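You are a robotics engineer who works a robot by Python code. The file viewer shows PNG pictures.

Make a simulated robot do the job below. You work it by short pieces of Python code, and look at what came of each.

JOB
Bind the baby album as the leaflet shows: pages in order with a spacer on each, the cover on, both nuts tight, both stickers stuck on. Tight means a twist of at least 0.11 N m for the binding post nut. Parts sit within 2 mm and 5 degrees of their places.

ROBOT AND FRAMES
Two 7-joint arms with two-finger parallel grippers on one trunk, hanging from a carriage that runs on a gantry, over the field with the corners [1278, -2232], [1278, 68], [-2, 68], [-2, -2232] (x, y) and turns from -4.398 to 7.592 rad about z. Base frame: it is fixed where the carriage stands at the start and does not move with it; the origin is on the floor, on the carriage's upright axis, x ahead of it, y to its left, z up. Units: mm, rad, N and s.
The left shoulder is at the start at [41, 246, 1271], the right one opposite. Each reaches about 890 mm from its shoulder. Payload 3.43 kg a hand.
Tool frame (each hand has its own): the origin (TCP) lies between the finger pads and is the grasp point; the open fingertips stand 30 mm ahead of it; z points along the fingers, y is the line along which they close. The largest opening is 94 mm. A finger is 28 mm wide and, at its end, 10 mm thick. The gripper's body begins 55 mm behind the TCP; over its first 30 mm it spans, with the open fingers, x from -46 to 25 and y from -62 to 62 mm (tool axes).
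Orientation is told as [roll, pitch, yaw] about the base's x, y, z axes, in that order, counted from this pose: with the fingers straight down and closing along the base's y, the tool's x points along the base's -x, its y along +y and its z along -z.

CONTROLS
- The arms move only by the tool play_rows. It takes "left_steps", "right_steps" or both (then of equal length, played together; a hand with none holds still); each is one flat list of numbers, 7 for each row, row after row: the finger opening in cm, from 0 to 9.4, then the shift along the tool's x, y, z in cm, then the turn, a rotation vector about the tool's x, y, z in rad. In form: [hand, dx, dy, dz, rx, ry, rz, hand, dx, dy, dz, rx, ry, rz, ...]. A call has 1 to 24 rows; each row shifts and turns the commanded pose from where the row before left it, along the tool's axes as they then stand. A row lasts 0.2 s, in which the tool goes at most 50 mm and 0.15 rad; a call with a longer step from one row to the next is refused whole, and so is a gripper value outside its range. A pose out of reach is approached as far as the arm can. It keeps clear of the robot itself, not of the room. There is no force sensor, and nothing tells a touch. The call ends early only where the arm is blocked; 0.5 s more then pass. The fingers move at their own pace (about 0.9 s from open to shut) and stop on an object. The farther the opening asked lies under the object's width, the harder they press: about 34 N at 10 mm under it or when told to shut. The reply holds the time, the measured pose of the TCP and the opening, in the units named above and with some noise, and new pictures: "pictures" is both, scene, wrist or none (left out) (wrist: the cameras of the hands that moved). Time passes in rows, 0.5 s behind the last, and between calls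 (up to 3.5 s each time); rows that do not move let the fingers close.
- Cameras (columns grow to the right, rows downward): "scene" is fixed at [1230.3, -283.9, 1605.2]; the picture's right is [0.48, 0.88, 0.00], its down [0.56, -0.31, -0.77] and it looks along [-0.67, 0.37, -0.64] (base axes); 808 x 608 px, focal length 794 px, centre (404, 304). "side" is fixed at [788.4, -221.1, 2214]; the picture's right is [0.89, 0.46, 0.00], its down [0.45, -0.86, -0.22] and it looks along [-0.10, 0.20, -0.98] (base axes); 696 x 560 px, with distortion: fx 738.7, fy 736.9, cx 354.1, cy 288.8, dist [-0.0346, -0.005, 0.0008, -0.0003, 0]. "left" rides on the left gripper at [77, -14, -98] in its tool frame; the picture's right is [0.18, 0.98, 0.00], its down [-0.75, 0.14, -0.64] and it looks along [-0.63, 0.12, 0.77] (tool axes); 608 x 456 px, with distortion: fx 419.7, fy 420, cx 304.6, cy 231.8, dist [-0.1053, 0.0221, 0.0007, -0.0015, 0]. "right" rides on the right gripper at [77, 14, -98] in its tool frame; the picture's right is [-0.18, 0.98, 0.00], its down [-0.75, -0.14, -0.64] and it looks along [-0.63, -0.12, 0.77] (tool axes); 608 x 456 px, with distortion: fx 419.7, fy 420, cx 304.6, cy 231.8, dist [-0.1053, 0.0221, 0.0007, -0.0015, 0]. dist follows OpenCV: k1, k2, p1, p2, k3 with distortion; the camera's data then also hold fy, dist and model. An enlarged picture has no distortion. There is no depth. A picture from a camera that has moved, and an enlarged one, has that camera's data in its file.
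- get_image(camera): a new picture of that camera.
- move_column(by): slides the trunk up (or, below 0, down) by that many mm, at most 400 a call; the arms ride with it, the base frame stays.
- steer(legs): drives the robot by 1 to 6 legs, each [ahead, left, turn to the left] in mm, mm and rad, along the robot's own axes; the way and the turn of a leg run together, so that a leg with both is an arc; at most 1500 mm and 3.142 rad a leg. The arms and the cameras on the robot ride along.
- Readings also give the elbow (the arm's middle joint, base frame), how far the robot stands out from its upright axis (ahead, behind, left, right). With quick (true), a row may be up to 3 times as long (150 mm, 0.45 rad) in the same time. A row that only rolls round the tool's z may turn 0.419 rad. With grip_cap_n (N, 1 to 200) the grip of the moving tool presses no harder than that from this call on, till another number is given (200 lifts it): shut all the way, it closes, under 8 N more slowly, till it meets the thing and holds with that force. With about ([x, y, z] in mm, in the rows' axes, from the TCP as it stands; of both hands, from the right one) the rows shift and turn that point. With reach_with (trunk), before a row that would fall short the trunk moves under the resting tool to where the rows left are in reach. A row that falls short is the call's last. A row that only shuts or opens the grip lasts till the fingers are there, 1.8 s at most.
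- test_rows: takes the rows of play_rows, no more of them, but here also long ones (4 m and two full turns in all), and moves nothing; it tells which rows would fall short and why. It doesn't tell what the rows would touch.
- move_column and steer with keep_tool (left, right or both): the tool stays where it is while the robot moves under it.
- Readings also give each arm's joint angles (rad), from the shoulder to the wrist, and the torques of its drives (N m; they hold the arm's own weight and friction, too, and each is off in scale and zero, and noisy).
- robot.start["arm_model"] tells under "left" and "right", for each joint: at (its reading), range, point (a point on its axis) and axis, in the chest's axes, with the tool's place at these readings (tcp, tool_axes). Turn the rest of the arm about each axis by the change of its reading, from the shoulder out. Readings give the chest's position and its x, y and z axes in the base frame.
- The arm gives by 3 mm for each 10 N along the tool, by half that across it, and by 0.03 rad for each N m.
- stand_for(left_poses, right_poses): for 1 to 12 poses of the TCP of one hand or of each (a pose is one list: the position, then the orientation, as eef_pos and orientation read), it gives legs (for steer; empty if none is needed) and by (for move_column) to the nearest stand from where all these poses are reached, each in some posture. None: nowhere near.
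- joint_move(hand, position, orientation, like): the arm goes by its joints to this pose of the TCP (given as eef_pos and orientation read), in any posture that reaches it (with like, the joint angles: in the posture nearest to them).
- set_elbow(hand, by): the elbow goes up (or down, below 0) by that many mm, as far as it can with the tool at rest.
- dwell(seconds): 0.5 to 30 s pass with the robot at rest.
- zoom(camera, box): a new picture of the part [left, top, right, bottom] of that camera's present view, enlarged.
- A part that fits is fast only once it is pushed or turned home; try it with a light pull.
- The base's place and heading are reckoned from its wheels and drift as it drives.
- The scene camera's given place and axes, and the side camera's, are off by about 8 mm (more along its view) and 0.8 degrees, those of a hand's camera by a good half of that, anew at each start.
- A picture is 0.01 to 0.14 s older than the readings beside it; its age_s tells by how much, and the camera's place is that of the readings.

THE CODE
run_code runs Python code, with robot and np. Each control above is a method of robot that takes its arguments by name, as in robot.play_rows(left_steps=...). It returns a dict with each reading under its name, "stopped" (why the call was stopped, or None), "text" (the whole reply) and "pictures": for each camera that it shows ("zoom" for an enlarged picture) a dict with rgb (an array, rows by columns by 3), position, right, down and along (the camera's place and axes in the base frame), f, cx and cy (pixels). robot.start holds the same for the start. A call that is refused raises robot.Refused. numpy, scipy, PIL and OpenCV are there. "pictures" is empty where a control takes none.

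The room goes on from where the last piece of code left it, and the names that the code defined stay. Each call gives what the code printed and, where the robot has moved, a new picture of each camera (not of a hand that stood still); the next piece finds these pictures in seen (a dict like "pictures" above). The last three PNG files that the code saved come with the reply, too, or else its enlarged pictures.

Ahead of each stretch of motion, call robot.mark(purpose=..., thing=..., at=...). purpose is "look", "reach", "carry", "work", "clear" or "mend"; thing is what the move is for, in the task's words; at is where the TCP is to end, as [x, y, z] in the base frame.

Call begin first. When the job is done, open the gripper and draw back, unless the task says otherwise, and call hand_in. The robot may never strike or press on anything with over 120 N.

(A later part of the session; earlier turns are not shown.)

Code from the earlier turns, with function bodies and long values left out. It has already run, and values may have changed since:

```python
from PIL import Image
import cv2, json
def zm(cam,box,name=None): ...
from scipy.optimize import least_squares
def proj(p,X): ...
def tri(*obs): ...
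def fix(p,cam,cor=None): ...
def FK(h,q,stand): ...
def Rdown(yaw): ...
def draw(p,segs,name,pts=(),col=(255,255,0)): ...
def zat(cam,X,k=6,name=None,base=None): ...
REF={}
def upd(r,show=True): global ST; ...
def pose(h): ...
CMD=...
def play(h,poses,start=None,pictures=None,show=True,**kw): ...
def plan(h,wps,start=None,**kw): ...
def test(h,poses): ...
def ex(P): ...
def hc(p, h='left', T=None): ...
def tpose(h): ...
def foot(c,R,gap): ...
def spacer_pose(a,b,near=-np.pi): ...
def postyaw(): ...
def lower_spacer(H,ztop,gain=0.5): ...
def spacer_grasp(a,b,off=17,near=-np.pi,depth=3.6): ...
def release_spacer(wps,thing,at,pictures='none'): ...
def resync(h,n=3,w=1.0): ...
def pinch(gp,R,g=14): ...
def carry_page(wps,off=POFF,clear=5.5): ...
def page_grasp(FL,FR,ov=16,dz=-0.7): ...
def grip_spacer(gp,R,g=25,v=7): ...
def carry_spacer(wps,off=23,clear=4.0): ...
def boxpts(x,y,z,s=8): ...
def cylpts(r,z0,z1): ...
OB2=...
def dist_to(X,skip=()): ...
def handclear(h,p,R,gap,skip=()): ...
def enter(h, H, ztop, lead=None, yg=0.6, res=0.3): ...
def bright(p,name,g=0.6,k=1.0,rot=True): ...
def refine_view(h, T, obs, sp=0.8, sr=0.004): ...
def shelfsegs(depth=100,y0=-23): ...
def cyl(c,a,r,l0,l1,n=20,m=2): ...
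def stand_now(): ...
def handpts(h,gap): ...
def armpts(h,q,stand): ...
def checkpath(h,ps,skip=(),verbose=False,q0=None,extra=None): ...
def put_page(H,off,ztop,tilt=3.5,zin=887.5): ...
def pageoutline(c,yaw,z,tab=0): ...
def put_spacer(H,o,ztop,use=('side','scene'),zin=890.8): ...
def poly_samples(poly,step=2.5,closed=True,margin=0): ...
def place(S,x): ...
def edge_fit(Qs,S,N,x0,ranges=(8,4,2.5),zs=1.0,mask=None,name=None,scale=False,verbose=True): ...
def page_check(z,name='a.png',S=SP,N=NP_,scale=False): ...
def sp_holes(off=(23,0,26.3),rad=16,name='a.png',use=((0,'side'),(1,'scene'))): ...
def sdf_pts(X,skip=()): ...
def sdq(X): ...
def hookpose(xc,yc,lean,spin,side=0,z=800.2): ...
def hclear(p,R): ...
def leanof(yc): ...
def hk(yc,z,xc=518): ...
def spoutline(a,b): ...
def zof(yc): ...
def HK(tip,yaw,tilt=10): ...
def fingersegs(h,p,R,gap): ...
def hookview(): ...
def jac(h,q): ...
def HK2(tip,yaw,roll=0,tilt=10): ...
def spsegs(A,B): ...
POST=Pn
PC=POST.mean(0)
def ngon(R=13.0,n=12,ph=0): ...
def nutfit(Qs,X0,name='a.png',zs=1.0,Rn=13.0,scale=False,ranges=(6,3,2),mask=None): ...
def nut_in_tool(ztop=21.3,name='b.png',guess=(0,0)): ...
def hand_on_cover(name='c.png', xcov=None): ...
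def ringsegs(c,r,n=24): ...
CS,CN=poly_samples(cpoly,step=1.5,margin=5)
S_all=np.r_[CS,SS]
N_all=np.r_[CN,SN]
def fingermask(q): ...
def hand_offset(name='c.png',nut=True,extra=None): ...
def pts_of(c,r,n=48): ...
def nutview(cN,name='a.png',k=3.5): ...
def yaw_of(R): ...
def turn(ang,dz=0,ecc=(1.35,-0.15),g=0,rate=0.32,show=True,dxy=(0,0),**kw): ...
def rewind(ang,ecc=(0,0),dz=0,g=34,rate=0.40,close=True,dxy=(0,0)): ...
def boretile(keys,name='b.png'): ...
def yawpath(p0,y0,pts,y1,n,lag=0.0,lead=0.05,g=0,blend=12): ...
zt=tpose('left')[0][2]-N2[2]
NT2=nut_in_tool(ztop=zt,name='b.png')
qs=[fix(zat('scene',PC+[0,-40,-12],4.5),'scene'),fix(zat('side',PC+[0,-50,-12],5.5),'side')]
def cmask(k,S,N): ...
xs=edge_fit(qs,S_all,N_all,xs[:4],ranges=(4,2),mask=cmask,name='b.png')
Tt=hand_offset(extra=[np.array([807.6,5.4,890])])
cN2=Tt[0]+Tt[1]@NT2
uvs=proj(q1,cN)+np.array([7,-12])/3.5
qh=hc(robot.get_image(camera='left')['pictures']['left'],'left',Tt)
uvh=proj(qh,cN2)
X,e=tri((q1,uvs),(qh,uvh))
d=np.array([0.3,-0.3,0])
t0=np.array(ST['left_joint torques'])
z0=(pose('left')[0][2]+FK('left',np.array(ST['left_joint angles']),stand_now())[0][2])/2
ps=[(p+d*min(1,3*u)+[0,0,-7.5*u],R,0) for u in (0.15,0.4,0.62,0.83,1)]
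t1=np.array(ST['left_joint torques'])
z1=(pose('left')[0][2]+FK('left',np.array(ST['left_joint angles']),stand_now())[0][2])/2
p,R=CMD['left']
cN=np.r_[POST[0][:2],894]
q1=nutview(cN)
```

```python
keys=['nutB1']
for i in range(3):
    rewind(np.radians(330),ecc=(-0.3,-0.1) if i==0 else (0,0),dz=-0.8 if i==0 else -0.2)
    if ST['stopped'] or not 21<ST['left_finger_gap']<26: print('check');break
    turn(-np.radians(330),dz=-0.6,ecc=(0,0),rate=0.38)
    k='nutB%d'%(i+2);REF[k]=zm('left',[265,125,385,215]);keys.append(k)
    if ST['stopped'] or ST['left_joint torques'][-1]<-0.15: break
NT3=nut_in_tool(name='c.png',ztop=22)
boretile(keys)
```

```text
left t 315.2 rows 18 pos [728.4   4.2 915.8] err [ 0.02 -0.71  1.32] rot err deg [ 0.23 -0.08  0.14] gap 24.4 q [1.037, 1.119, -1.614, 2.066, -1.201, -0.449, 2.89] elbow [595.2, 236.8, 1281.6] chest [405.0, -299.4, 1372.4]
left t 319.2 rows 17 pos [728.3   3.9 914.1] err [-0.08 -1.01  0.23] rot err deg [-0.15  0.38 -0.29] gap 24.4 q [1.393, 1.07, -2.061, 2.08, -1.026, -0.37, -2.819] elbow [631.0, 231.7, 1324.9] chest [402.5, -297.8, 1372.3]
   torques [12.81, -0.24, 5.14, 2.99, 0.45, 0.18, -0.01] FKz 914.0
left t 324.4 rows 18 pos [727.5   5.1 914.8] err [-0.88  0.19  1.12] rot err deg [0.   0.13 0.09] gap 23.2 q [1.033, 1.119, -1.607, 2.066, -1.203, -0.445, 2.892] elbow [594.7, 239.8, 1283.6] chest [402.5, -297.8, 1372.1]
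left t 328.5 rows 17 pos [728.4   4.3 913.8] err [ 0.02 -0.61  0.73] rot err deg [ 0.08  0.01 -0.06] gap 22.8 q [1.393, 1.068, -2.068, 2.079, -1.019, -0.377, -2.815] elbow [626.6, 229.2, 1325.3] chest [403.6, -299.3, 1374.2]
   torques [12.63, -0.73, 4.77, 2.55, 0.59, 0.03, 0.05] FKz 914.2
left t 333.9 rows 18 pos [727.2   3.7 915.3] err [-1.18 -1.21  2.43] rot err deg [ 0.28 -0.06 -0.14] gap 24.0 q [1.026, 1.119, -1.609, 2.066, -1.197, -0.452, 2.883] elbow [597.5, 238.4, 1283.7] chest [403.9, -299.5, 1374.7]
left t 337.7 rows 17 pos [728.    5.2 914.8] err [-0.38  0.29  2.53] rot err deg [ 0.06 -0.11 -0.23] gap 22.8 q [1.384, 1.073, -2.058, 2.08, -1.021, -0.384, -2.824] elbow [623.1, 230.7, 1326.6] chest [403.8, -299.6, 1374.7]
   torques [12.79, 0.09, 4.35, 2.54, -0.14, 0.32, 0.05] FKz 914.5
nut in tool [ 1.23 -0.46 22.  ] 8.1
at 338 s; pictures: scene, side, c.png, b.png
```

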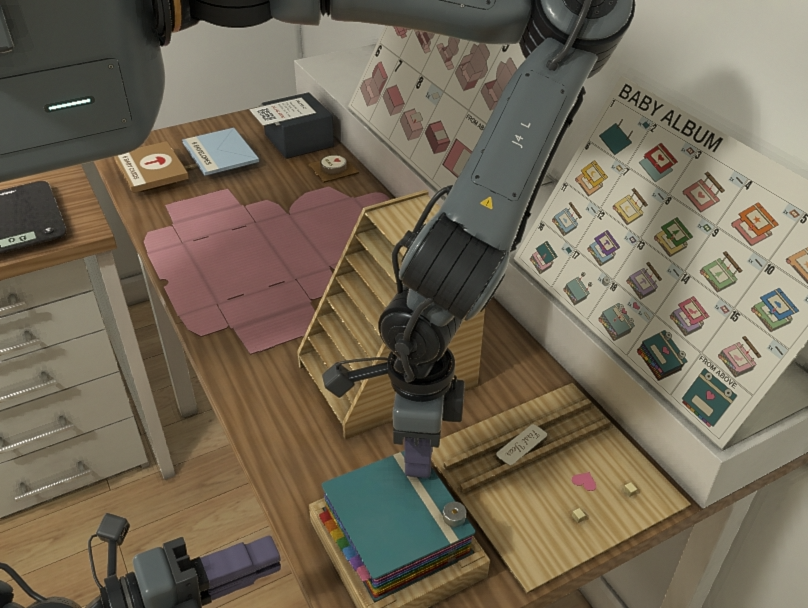

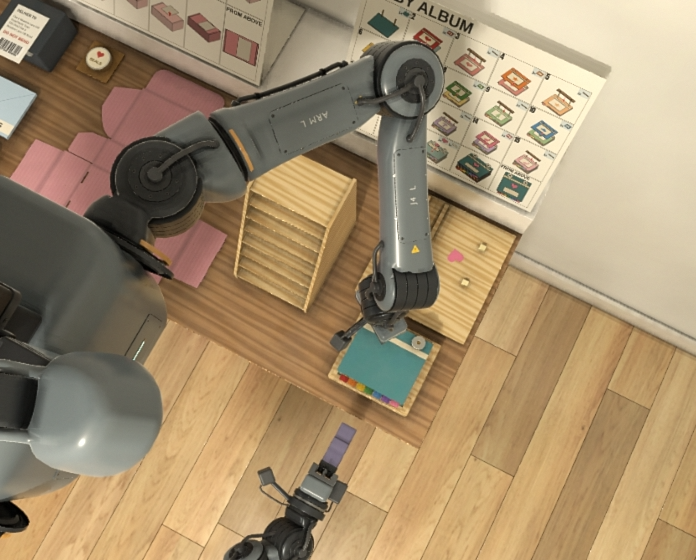

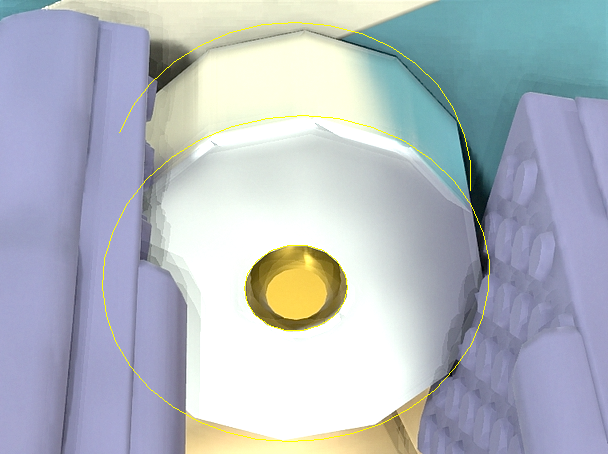

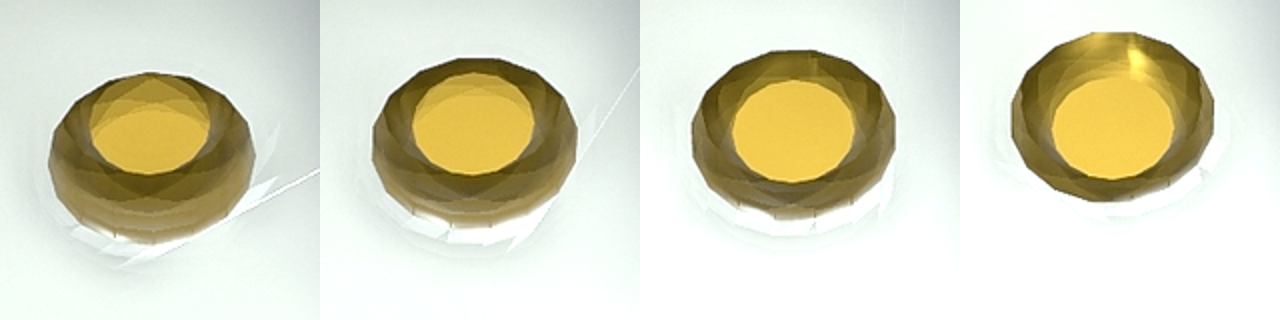

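```python
rewind(np.radians(330),ecc=(0.2,-0.2),dz=-2.2)
REF['nutB5']=zm('left',[265,125,385,215]);nut_in_tool(name='a.png',ztop=22)
turn(-np.radians(180),dz=-0.3,ecc=(0,0),rate=0.3,grip_cap_n=22)
REF['nutB6']=zm('left',[265,125,385,215]);NT3=nut_in_tool(name='c.png',ztop=22)
boretile(['nutB5','nutB6'])
```

```text
left t 343.0 rows 18 pos [729.3   4.8 914.3] err [0.87 0.17 4.23] rot err deg [ 0.02 -0.05  0.03] gap 24.3 q [1.044, 1.121, -1.627, 2.063, -1.187, -0.447, 2.882] elbow [596.6, 238.7, 1288.1] chest [404.0, -298.6, 1373.1]
nut in tool [ 1.62 -0.36 22.  ] 8.3
left t 346.1 rows 12 pos [727.3   4.8 913.9] err [-1.13  0.17  4.13] rot err deg [ 0.02 -0.05 -0.34] gap 22.5 q [1.215, 1.103, -1.85, 2.066, -1.1, -0.417, -0.239] elbow [613.2, 237.5, 1306.0] chest [403.7, -298.7, 1375.6]
   torques [10.71, 1.87, 3.47, 2.59, -0.26, 0.21, -0.06] FKz 913.2
nut in tool [ 0.15 -0.29 22.  ] 6.5
at 346 s; pictures: scene, left, side, a.png, c.png, b.png
```

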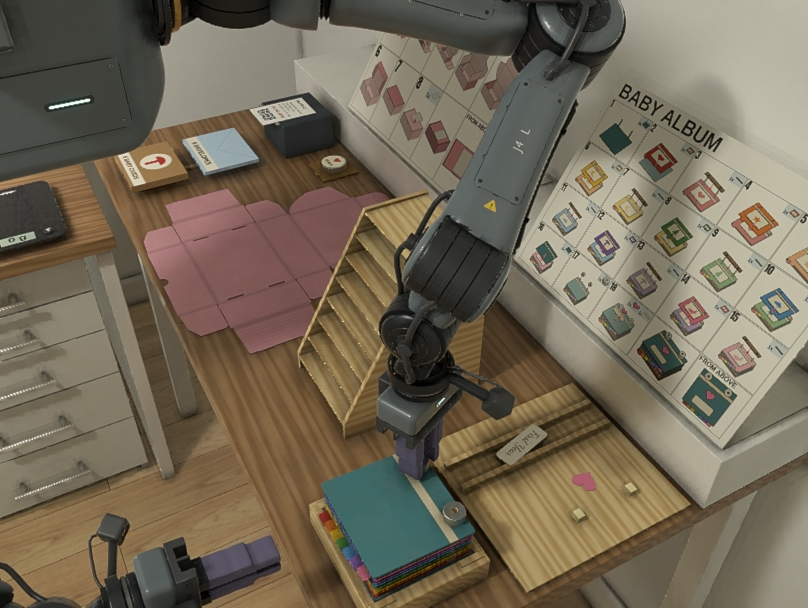

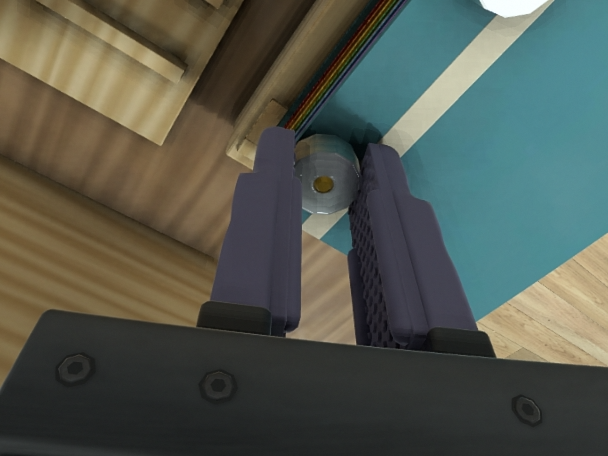

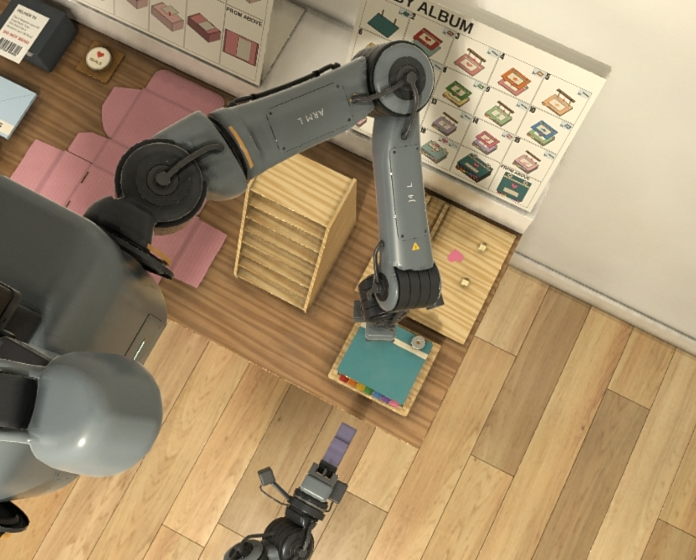

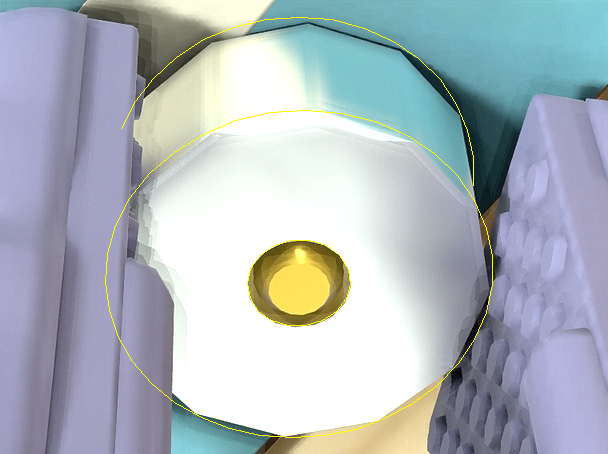

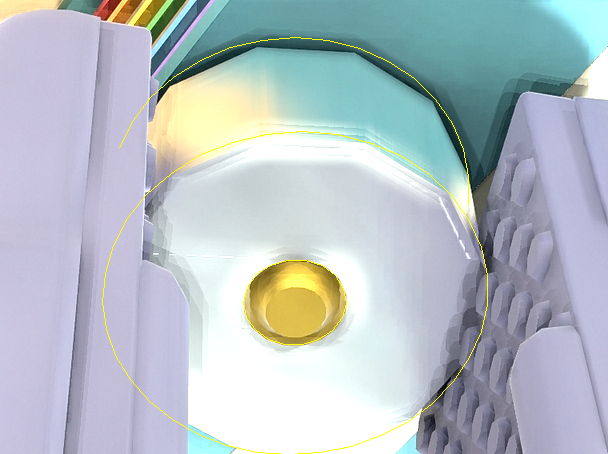

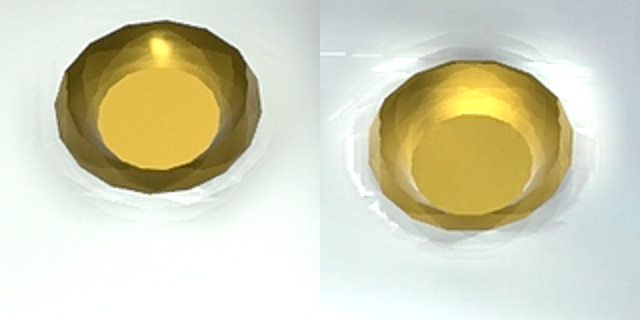

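```python
turn(-np.radians(30),dz=0.0,ecc=(0,0),rate=0.14)
REF['nutB7']=zm('left',[265,125,385,215]);NT3=nut_in_tool(name='c.png',ztop=22)
boretile(['nutB6','nutB7'])
```

```text
left t 347.5 rows 5 pos [727.4   4.6 913.8] err [-1.03 -0.03  4.03] rot err deg [ 0.    0.   -0.14] gap 22.5 q [1.232, 1.1, -1.871, 2.066, -1.091, -0.412, -0.759] elbow [612.3, 235.3, 1308.7] chest [403.6, -298.7, 1375.6]
   torques [10.85, 1.49, 3.43, 2.39, -0.18, 0.09, -0.14] FKz 913.2
nut in tool [ 0.13 -0.29 22.  ] 7.0
at 347 s; pictures: scene, left, side, c.png, b.png
```

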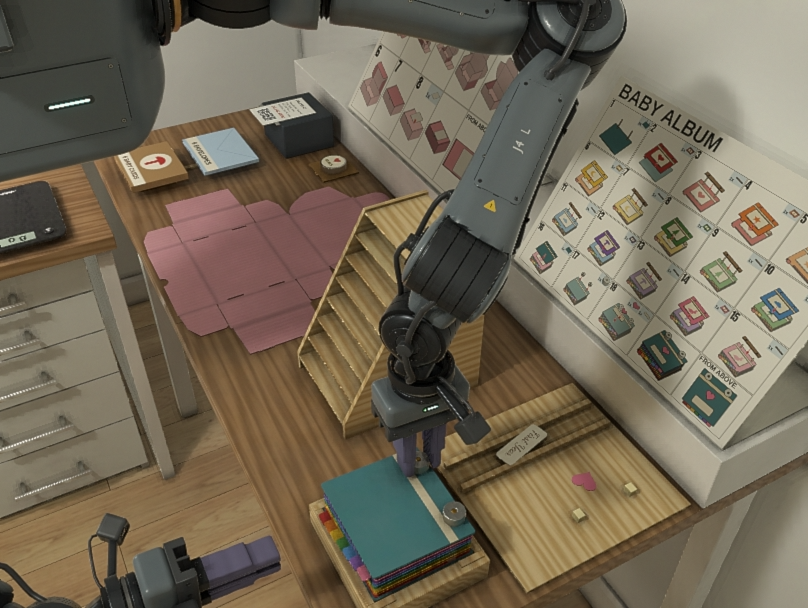

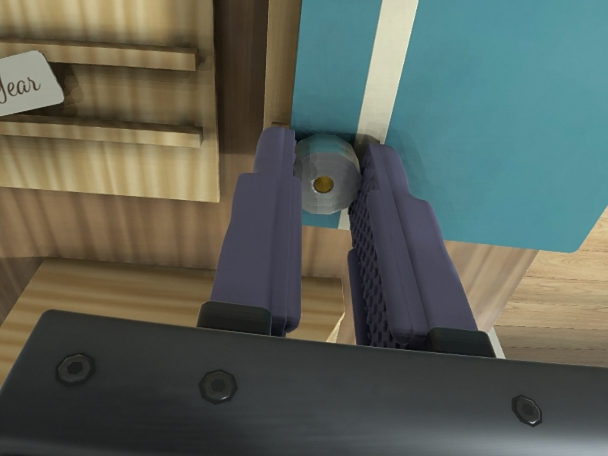

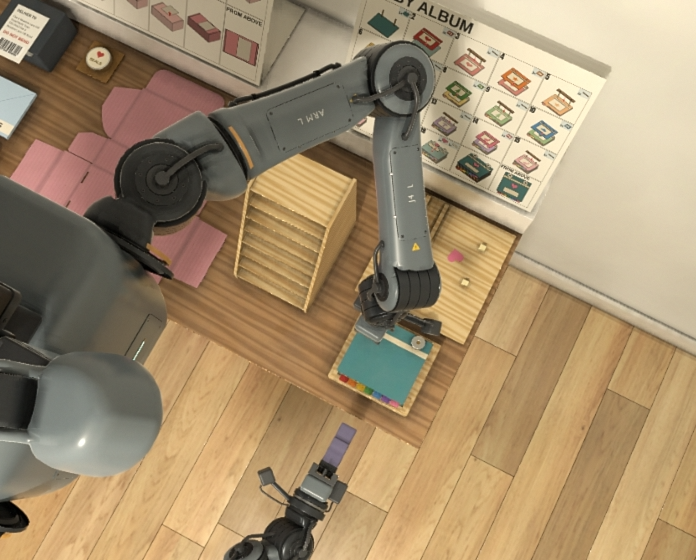

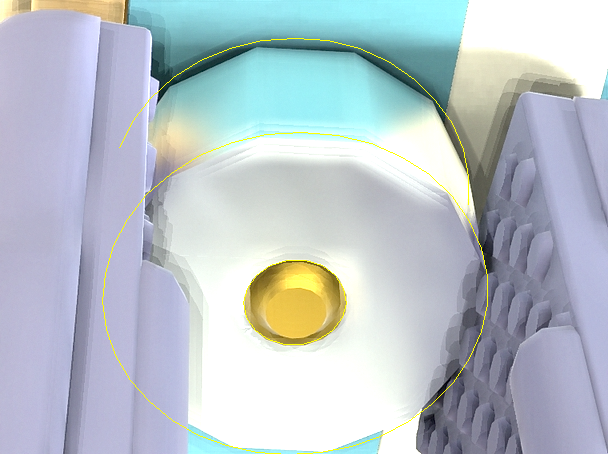

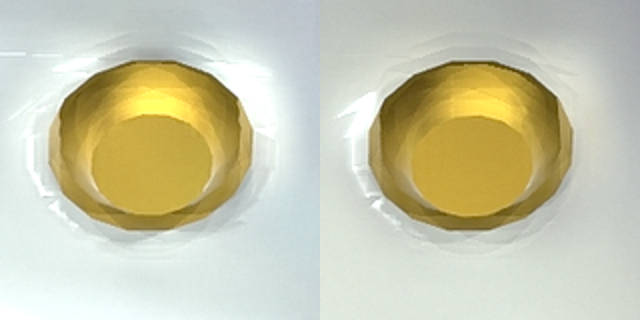

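```python
turn(-np.radians(25),dz=0.0,ecc=(0,0),rate=0.13)
REF['nutB8']=zm('left',[265,125,385,215]);NT3=nut_in_tool(name='c.png',ztop=22)
boretile(['nutB7','nutB8'])
```

```text
left t 348.7 rows 5 pos [729.5   4.2 913.4] err [ 1.07 -0.43  3.63] rot err deg [-0.11 -0.07  0.45] gap 22.7 q [1.293, 1.093, -1.944, 2.072, -1.063, -0.4, -1.175] elbow [617.6, 233.3, 1314.0] chest [404.1, -299.1, 1373.5]
   torques [11.26, 0.84, 3.55, 3.76, -0.28, 0.5, -0.23] FKz 912.4
nut in tool [ 0.06 -0.32 22.  ] 7.2
at 349 s; pictures: scene, left, side, c.png, b.png
```

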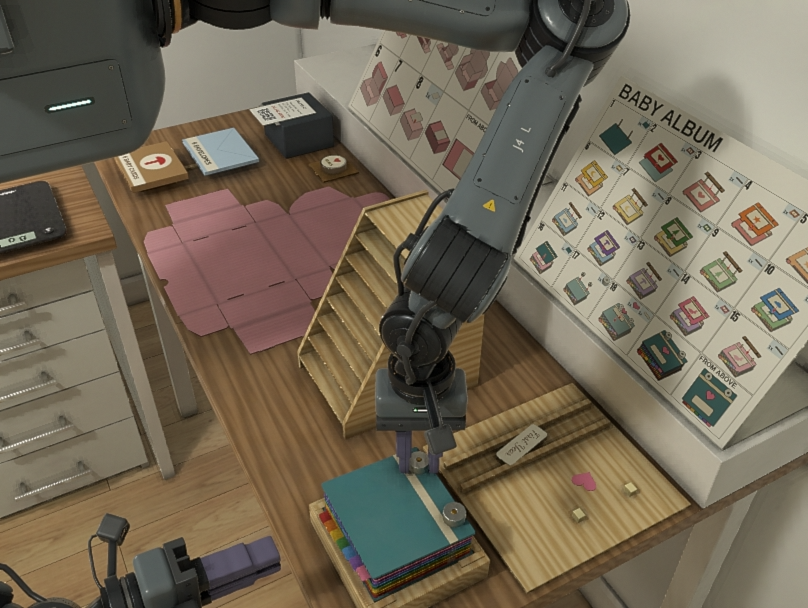

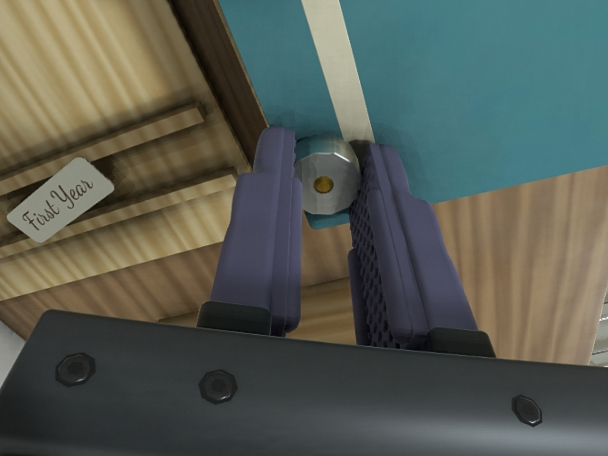

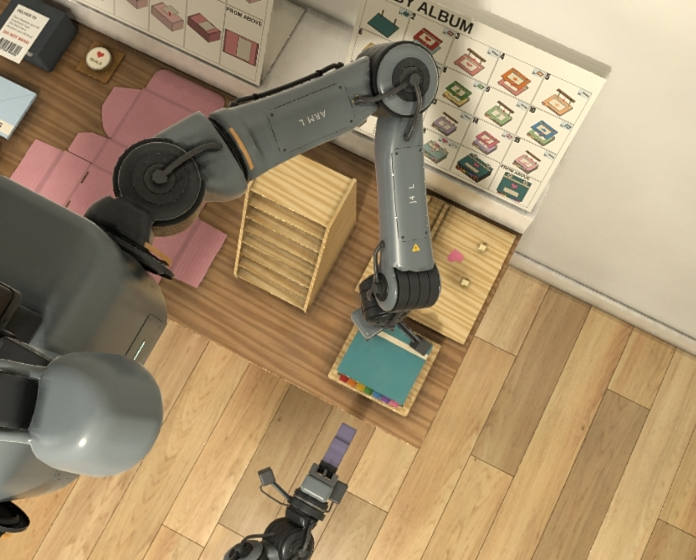

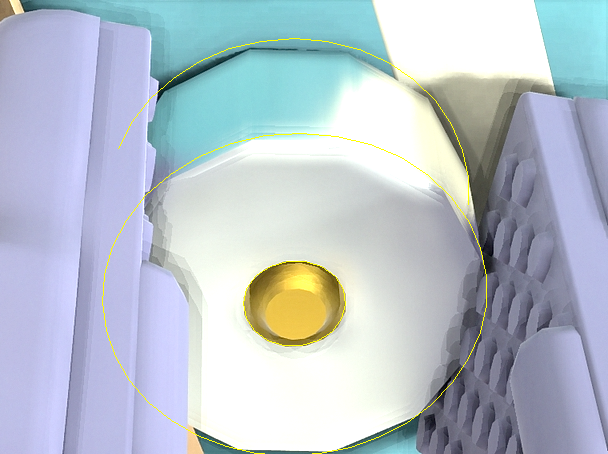

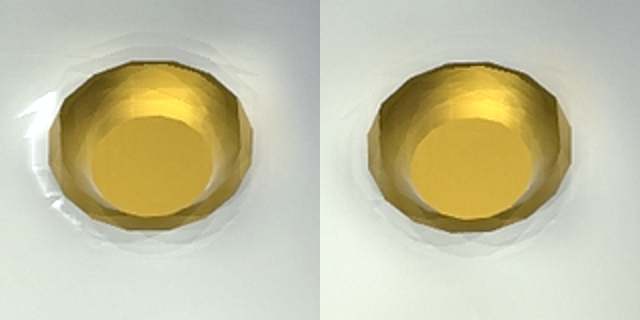

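```python
LO=np.array([0,323.4,900.7]);LU=np.array([1.,0,0]);LV=np.array([0,0.502,0.865]);LV/=np.linalg.norm(LV);LN=np.cross(LU,LV)
qS=fix(REF['above','scene'],'scene');qD=fix(REF['above','side'],'side')
c0=tri((qS,(351,189)),(qD,(330,246)));c1=tri((qS,(468,288)),(qD,(422,290)));print(c0,c1)
LC=(c0[0]+c1[0])/2-LV*20;print(LC)
def rect(q,C,half=42,k=10,U=LU,V=LV):
    n=int(2*half*k);a=(np.arange(n)+0.5)/k-half;X=C+a[None,:,None]*U-a[:,None,None]*V
    uv=proj(q,X.reshape(-1,3)).reshape(n,n,2)-0.5
    return cv2.remap(np.float32(q['rgb']),np.float32(uv[...,0]),np.float32(uv[...,1]),cv2.INTER_CUBIC)
RS_=np.mean([rect(fix(zat('scene',LC,6),'scene'),LC) for i in range(4)],0)
RD_=np.mean([rect(fix(zat('side',LC,6),'side'),LC) for i in range(4)],0)
Image.fromarray(np.uint8(RS_.clip(0,255))).save('a.png');Image.fromarray(np.uint8(RD_.clip(0,255))).save('b.png')
Image.fromarray(np.uint8(REF['above','left']['rgb'])).save('c.png')
```

```text
(array([819.96, 347.67, 943.57]), [0.0, 0.0]) (array([850.79, 347.49, 943.94]), [0.1, 0.1])
[835.38 337.54 926.46]
at 349 s; pictures: a.png, b.png, c.png
```

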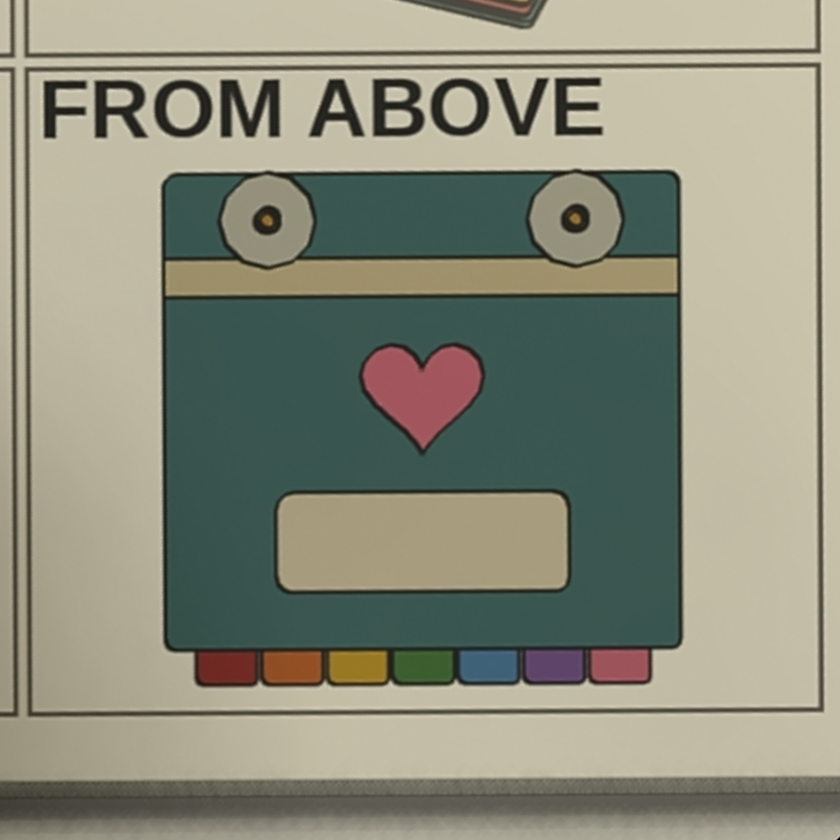

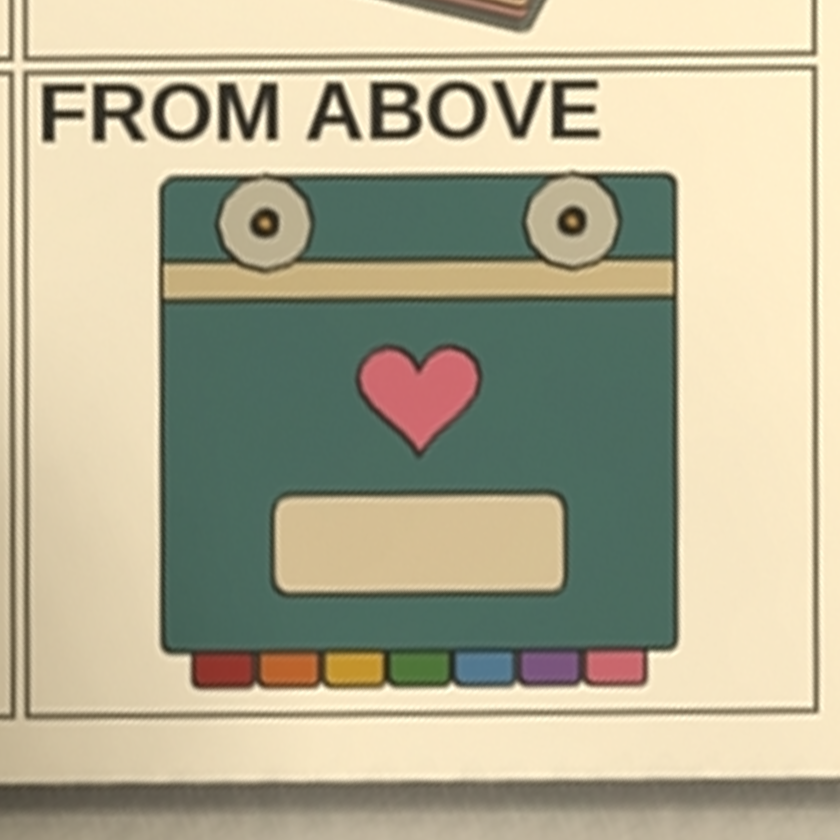

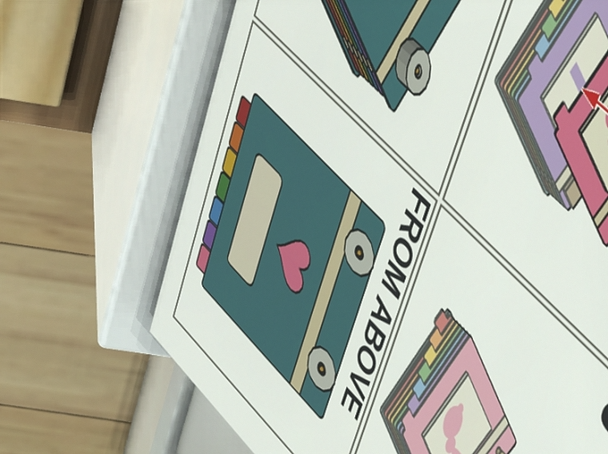

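```python
from scipy.ndimage import gaussian_filter, map_coordinates
def heartpoly(n=48,s=1.0):
    t=-np.arange(n)*2*np.pi/n;return np.c_[16*np.sin(t)**3,13*np.cos(t)-5*np.cos(2*t)-2*np.cos(3*t)-np.cos(4*t)]*s
def rrect(w,h,r,m=5):
    P_=[]
    for cx,cy,a0 in ((w/2-r,-h/2+r,-90),(w/2-r,h/2-r,0),(-w/2+r,h/2-r,90),(-w/2+r,-h/2+r,180)):
        P_+=[(cx+r*np.cos(np.radians(a0+90*i/m)),cy+r*np.sin(np.radians(a0+90*i/m))) for i in range(m+1)]
    return np.array(P_)
def darkfit(I,S,N,x0,free=(0,1,2,3,4),rg=5):
    G=gaussian_filter(I.max(-1),0.8);x=np.array(x0,float)
    def T(S,x): c,s=np.cos(x[2]),np.sin(x[2]);P_=(S*x[3:5])@np.array([[c,s],[-s,c]]);return np.c_[x[0]+P_[:,0],x[1]-P_[:,1]]
    for it in range(3):
        u=T(S,x);n=T(S+N*0.1,x)-u;n/=np.linalg.norm(n,axis=1)[:,None];ss=np.arange(-rg,rg+.01,.1);U=u[:,None]+ss[None,:,None]*n[:,None]
        g=map_coordinates(G,[U[...,1]-0.5,U[...,0]-0.5],order=1);e=u+ss[g.argmin(1)][:,None]*n
        def res(y): z=x.copy();z[list(free)]=y;return ((T(S,z)-e)*n).sum(1)
        x[list(free)]=least_squares(res,x[list(free)],loss='cauchy',f_scale=0.5).x
    return x
HP=heartpoly();HS,HN=poly_samples(HP,step=1.0);k_=np.abs(HS[:,0])>1.0;HS,HN=HS[k_],HN[k_]
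for I,o in ((RS_,(0,0)),(RD_,(-3,3))):
    S,N=poly_samples(rrect(134,124,3),step=2,margin=0);xc_=darkfit(I,S,N,[422.3+o[0],410.5+o[1],0.005,3.85,3.85]);
    c,s=np.cos(xc_[2]),np.sin(xc_[2])
    def tocover(u): d=np.array([u[0]-xc_[0],xc_[1]-u[1]]);return np.array([c*d[0]+s*d[1],-s*d[0]+c*d[1]])/xc_[3:5]
    S,N=poly_samples(rrect(76,26,4),step=1);xl=darkfit(I,S,N,[423+o[0],541+o[1],0.005,3.85,3.85])
    xh_=darkfit(I,HS,HN,[422.5+o[0],390+o[1],0.005,3.85,3.85])
    S,N=poly_samples(ngon(12.5,24),step=1);n1=darkfit(I,S,N,[267+o[0],220+o[1],0,3.85,3.85],free=(0,1,3,4));n2=darkfit(I,S,N,[575+o[0],218+o[1],0,3.85,3.85],free=(0,1,3,4))
    print('cover',np.round(xc_,3),'nuts',tocover(n1),tocover(n2),'\n label',tocover(xl),np.degrees(xl[2]-xc_[2]).round(2),xl[3:5]/xc_[3:5]*[76,26],'\n heart',tocover(xh_),np.degrees(xh_[2]-xc_[2]).round(2),xh_[3:5]/xc_[3:5])
LS,LN_=poly_samples(rrect(76,26,4),step=1.2)
qL=[fix(REF['label_z',c],c) for c in ('scene','side')]
xL=edge_fit(qL,LS,LN_,[714,165,814.5,np.radians(-74)],ranges=(14,8,4,2),name='a.png',scale=True,zs=3)
qH=[fix(REF['heart_z',c],c) for c in ('scene','side')]
xH=edge_fit(qH,HS,HN,[795,205,804.8,np.radians(-156)],ranges=(20,12,6,3,2),name='b.png',scale=True,zs=3)
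```

```text
cover [422.11 411.32   0.01   3.84   3.83] nuts [-40.01  50.02] [40.24 50.09] 
 label [ -0.05 -34.02] 0.01 [76.61 26.35] 
 heart [0.18 5.23] 0.07 [1.01 1.03]
cover [418.79 413.87   0.     3.82   3.81] nuts [-40.07  50.15] [40.37 50.48] 
 label [ -0.06 -34.08] 0.1 [77.24 26.99] 
 heart [0.21 5.29] 0.22 [1.02 1.06]
  fit [717.21 166.28 814.22] yaw -75.22 scale [1.0031, 1.0057] n [164, 164] med res 0.25
  fit [797.37 207.17 805.35] yaw -149.46 scale [0.9893, 1.0024] n [89, 87] med res 0.25
at 349 s; pictures: a.png, b.png
```

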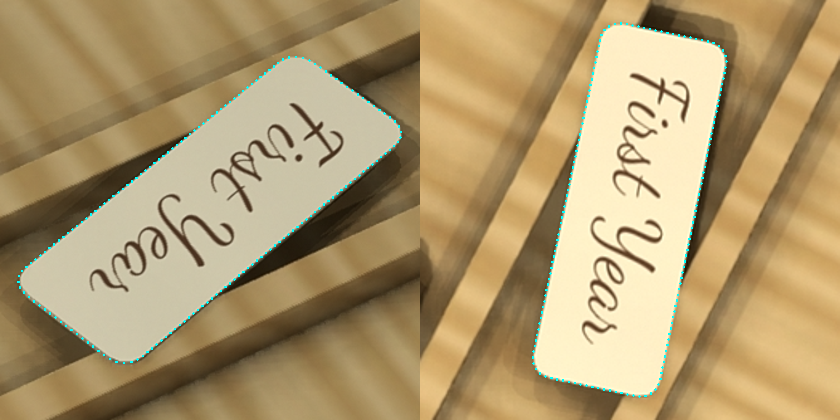

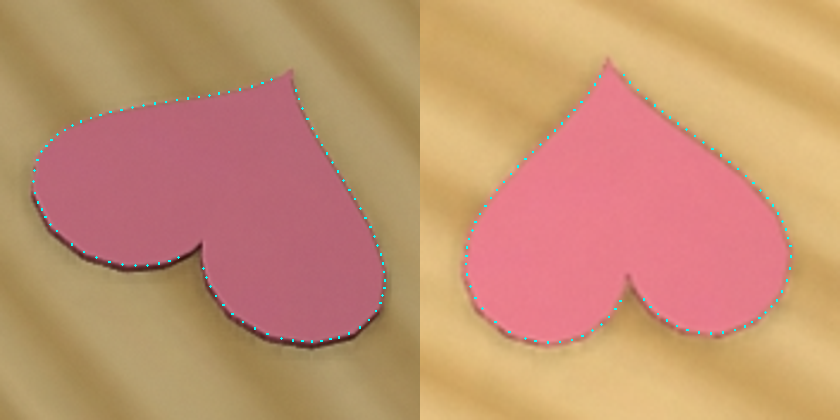

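```python
CMD['left']=(CMD['left'][0]+np.array([0,0,3.0]),CMD['left'][1])   # bookkeeping only
p,R=CMD['left'];y0=yaw_of(R);y0=y0-2*np.pi if y0>0 else y0;print(np.degrees(y0))
OB2['nutB']=([715,-8,878],[741,19,891]);OB2.pop('post1')
OB2['cubeA']=([831,160,804],[842,170,814.5]);OB2['cubeB']=([831,240,804],[842,250,814.5])
yH=xH[3]-np.pi/2;RH=Rdown(yH);print(np.degrees(yH),RH[:,0])
TRAY=804.4
gH=place(np.array([[0,2.5]]),xH)[0];gH[2]=TRAY+30;print(gH)
ps=plan('left',[(p+[0,0,28],R,40,16),(np.array([765,110,925.]),Rdown((y0+yH)/2),40),(gH+[0,-4,32],RH,40),(gH+[0,0,8],RH,40,14)],v=40,blend=16)
ps=[(a,b,40) for a,b,g in ps]
print(test('left',ps));checkpath('left',ps[1:]+[(gH,RH,40)],skip=['table','tray'],verbose=True);ps_n=ps
```

```text
-209.5324203949904
-239.4649697367256 [ 0.51 -0.86  0.  ]
[798.64 205.02 834.4 ]
every row is in reach
0 [728.   5. 927.] [ 1.32  1.11 -1.93  2.1  -1.1  -0.38 -1.16] 0.0 ('tips', (6.2, 'nutB'))
1 [730.  10. 938.] [ 1.35  1.13 -1.92  2.12 -1.13 -0.36 -1.16] 0.0 ('tips', (17.4, 'nutB'))
2 [741.  41. 935.] [ 1.36  1.19 -1.93  2.06 -1.1  -0.33 -1.36] 0.0 ('tips', (14.4, 'nutB'))
3 [753.  75. 930.] [ 1.37  1.23 -1.94  1.98 -1.07 -0.28 -1.57] 0.0 ('tips', (26.3, 'nutB'))
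4 [765. 109. 923.] [ 1.37  1.26 -1.95  1.89 -1.04 -0.23 -1.77] 0.0 ('tips', (60.7, 'nutB'))
5 [776. 140. 906.] [ 1.35  1.26 -1.97  1.77 -0.98 -0.18 -1.95] 0.0 ('tips', (66.4, 'cubeA'))
6 [787. 170. 887.] [ 1.33  1.23 -1.99  1.65 -0.92 -0.13 -2.13] 0.0 ('tips', (44.0, 'cubeA'))
7 [797. 197. 868.] [ 1.3   1.2  -2.02  1.52 -0.87 -0.06 -2.28] 0.0 ('tips', (32.3, 'cubeB'))
8 [799. 203. 854.] [ 1.27  1.17 -2.03  1.46 -0.83 -0.04 -2.3 ] 0.0 ('tips', (19.4, 'cubeB'))
9 [799. 205. 845.] [ 1.25  1.15 -2.03  1.44 -0.81 -0.03 -2.31] 0.0 ('tips', (15.9, 'cubeB'))
10 [799. 205. 842.] [ 1.25  1.15 -2.03  1.43 -0.8  -0.03 -2.31] 0.0 ('tips', (15.6, 'cubeB'))
11 [799. 205. 834.] [ 1.23  1.13 -2.04  1.41 -0.78 -0.03 -2.31] 0.0 ('tips', (15.6, 'cubeB'))
margin 0.33 q end [ 1.23  1.13 -2.04  1.41 -0.78 -0.03 -2.31] {'tips': (6.2, 'nutB', 0), 'fingers': (24.4, 'cubeB', 11), 'body': (58.8, 'ledge', 11), 'flange': (84.7, 'ledge', 11), 'camera': (111.7, 'cubeA', 11), 'bracket': (130.5, 'cubeA', 11), 'j6': (119.6, 'leaflet', 11), 'j5': (145.6, 'leaflet', 11), 'fore': (152.2, 'wallR13', 11), 'elbow': (174.9, 'wall', 5)}
at 349 s; pictures: scene, side
```

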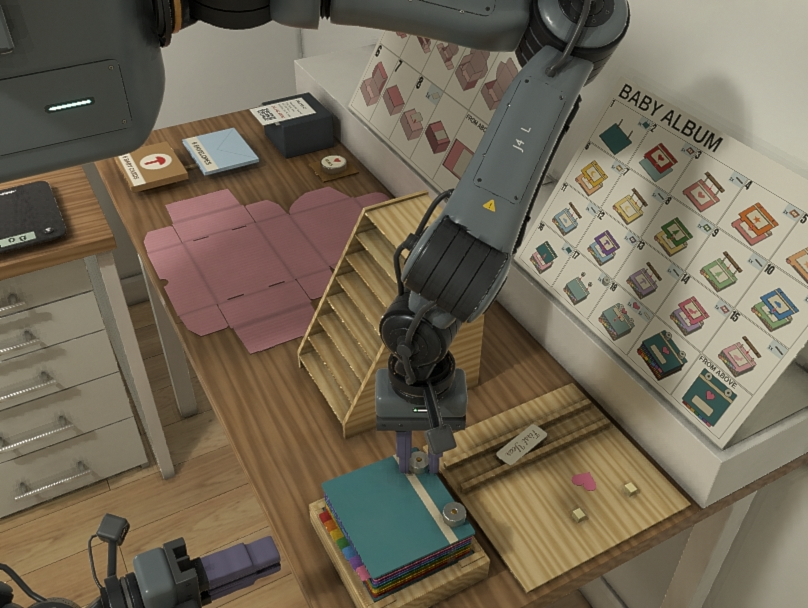

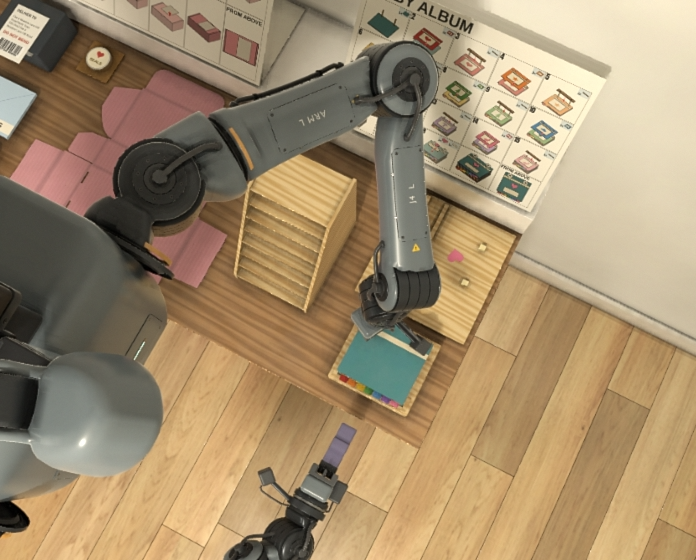

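```python
robot.mark(purpose='clear',thing='binding post nut',at=[730,10,938])
robot.mark(purpose='reach',thing='heart sticker',at=[799,205,834])
play('left',[(p,R,40)]+ps_n,pictures='none');print(ST['left_joint torques'],'FK',FK('left',np.array(ST['left_joint angles']),stand_now())[0])
T=tpose('left');qh=hc(zm('left',[230,70,430,220]),'left',T)
xHh=edge_fit([qh],HS,HN,xH[:4],ranges=(25,10,4,2),zs=0.05,name='b.png');print('hand cam - fixed',xHh[:3]-xH[:3],np.degrees(xHh[3]-xH[3]))
q1=fix(zat('scene',gH-[0,0,20],6),'scene');draw(q1,fingersegs('left',T[0],T[1],ST['left_finger_gap']),'a.png')
qs=[fix(zat('scene',PC+[0,-45,-12],4.3),'scene'),fix(zat('side',PC+[0,-50,-12],5.5),'side')]
cpoly=[(-67,-112),(67,-112),(67,12),(-67,12)];CS,CN=poly_samples(cpoly,step=1.5,margin=5)
spoly=[(-67,-20),(67,-20),(67,-10),(-67,-10)];SS,SN=poly_samples(spoly,step=1.5,margin=1.5)
S_all=np.r_[CS,SS];N_all=np.r_[CN,SN]
def cmask(k,S,N):
    q=qs[k];W=place(S,xs);n3=np.c_[N,np.zeros(len(N))];side=((q['position']-W)*n3).sum(1)>0;side[len(CS):]=False
    return ~side&~(np.hypot(np.abs(S[:,0])-40,S[:,1])<21)
xs=edge_fit(qs,S_all,N_all,xs[:4],ranges=(4,2),mask=cmask,name='c.png')
```

```text
left t 352.2 rows 13 pos [798.3 204.1 843.5] err [-0.34 -0.92  1.1 ] rot err deg [ 0.11 -0.07 -0.27] gap 39.6 q [1.225, 1.15, -2.005, 1.428, -0.81, -0.044, -2.314] elbow [595.9, 243.2, 1307.3] chest [403.2, -299.0, 1374.7]
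[12.75, 3.96, 4.01, -0.13, 0.11, 0.06, 0.1] FK [797.32 203.75 842.17]
  fit [797.66 208.32 803.84] yaw -149.16 scale [1.0, 1.0] n [90] med res 0.38
hand cam - fixed [ 0.29  1.15 -1.51] 0.3075452467584176
  fit [766.95   5.46 877.84] yaw -0.82 scale [1.0, 1.0] n [193, 308] med res 0.24
at 352 s; pictures: scene, left, side, b.png, a.png, c.png
```

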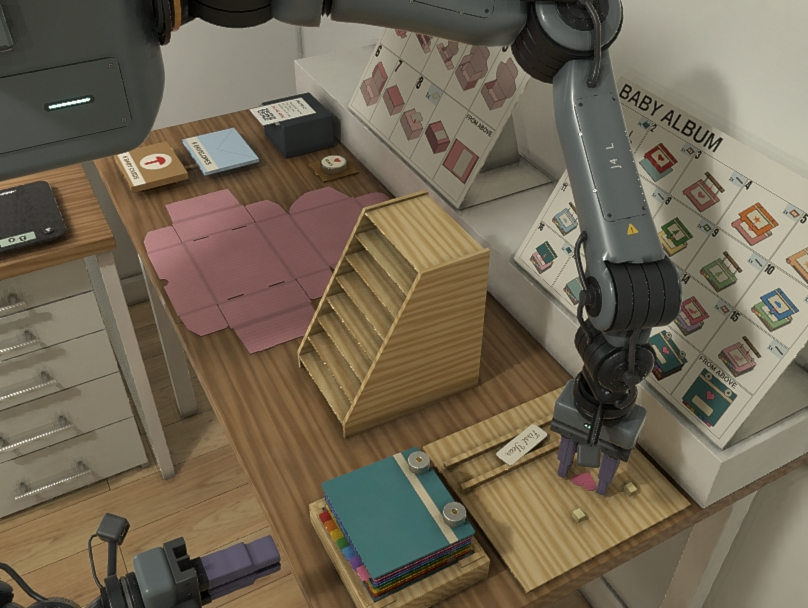

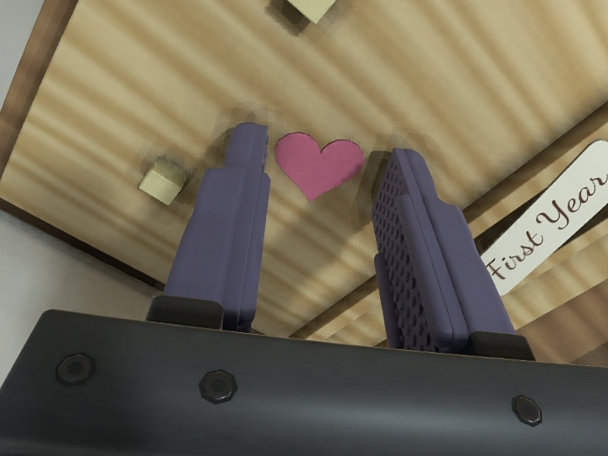

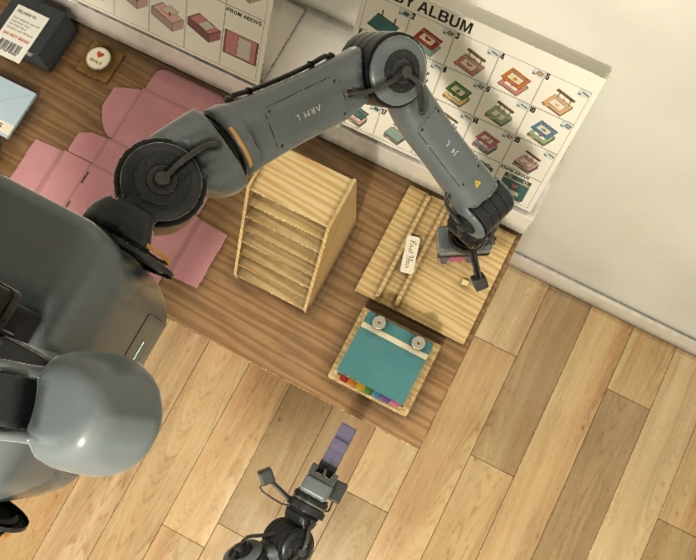

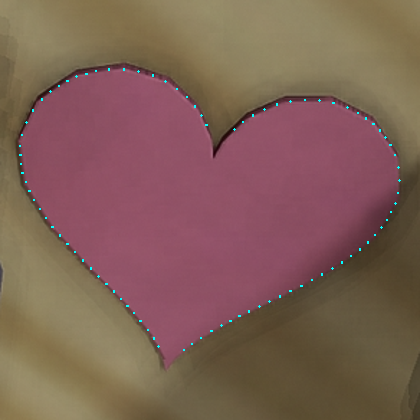

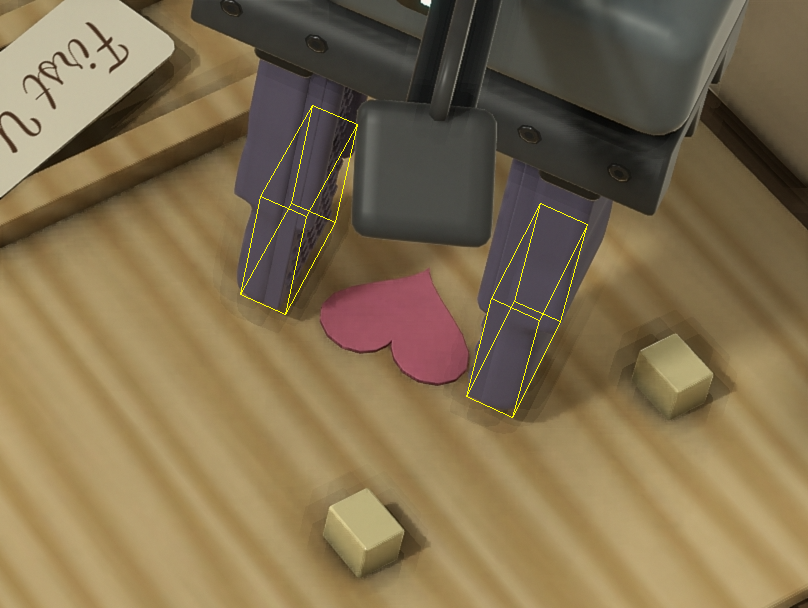

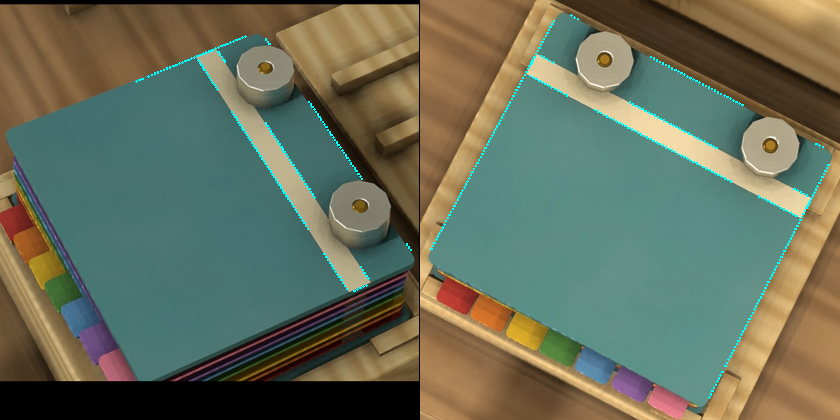

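```python
t0=np.array(ST['left_joint torques'])
gq=gH-RH[:,1]*0.6+[0,0,-2.0];p,R=CMD['left']
play('left',[(p+(gq-p)*u,RH,40) for u in (0.25,0.55,0.78,0.92,1)],pictures='none')
def wrench(t0,h='left'):
    J=jac(h,ST[h+'_joint angles']);d=np.array(ST[h+'_joint torques'])-t0;w=1/np.array([0.3,0.35,0.25,0.35,0.15,0.1,0.04])
    A=np.r_[J[:,:3]*w[:,None],np.eye(3)*[0.3,0.3,0.02]];F=-np.linalg.lstsq(A,np.r_[d*w,0,0,0],rcond=None)[0]
    print('   force on hand',np.round(F,1),'dtau',np.round(d,2),'FK',FK(h,np.array(ST[h+'_joint angles']),stand_now())[0]);return F
wrench(t0)
zm('left',[230,90,430,240],'b.png');zat('scene',gH-[0,0,22],6,'a.png')
```

```text
left t 353.4 rows 5 pos [799.6 204.1 834. ] err [ 0.44 -1.22  1.6 ] rot err deg [ 0.03 -0.05 -0.27] gap 39.9 q [1.204, 1.131, -2.005, 1.395, -0.791, -0.03, -2.32] elbow [599.0, 240.3, 1302.6] chest [403.3, -298.6, 1374.9]
   force on hand [-1.3 -0.5  7.1] dtau [-1.56 -0.58 -1.36 -0.14  0.4  -0.16  0.  ] FK [798.46 205.43 833.57]
at 353 s; pictures: scene, left, side, b.png, a.png
```

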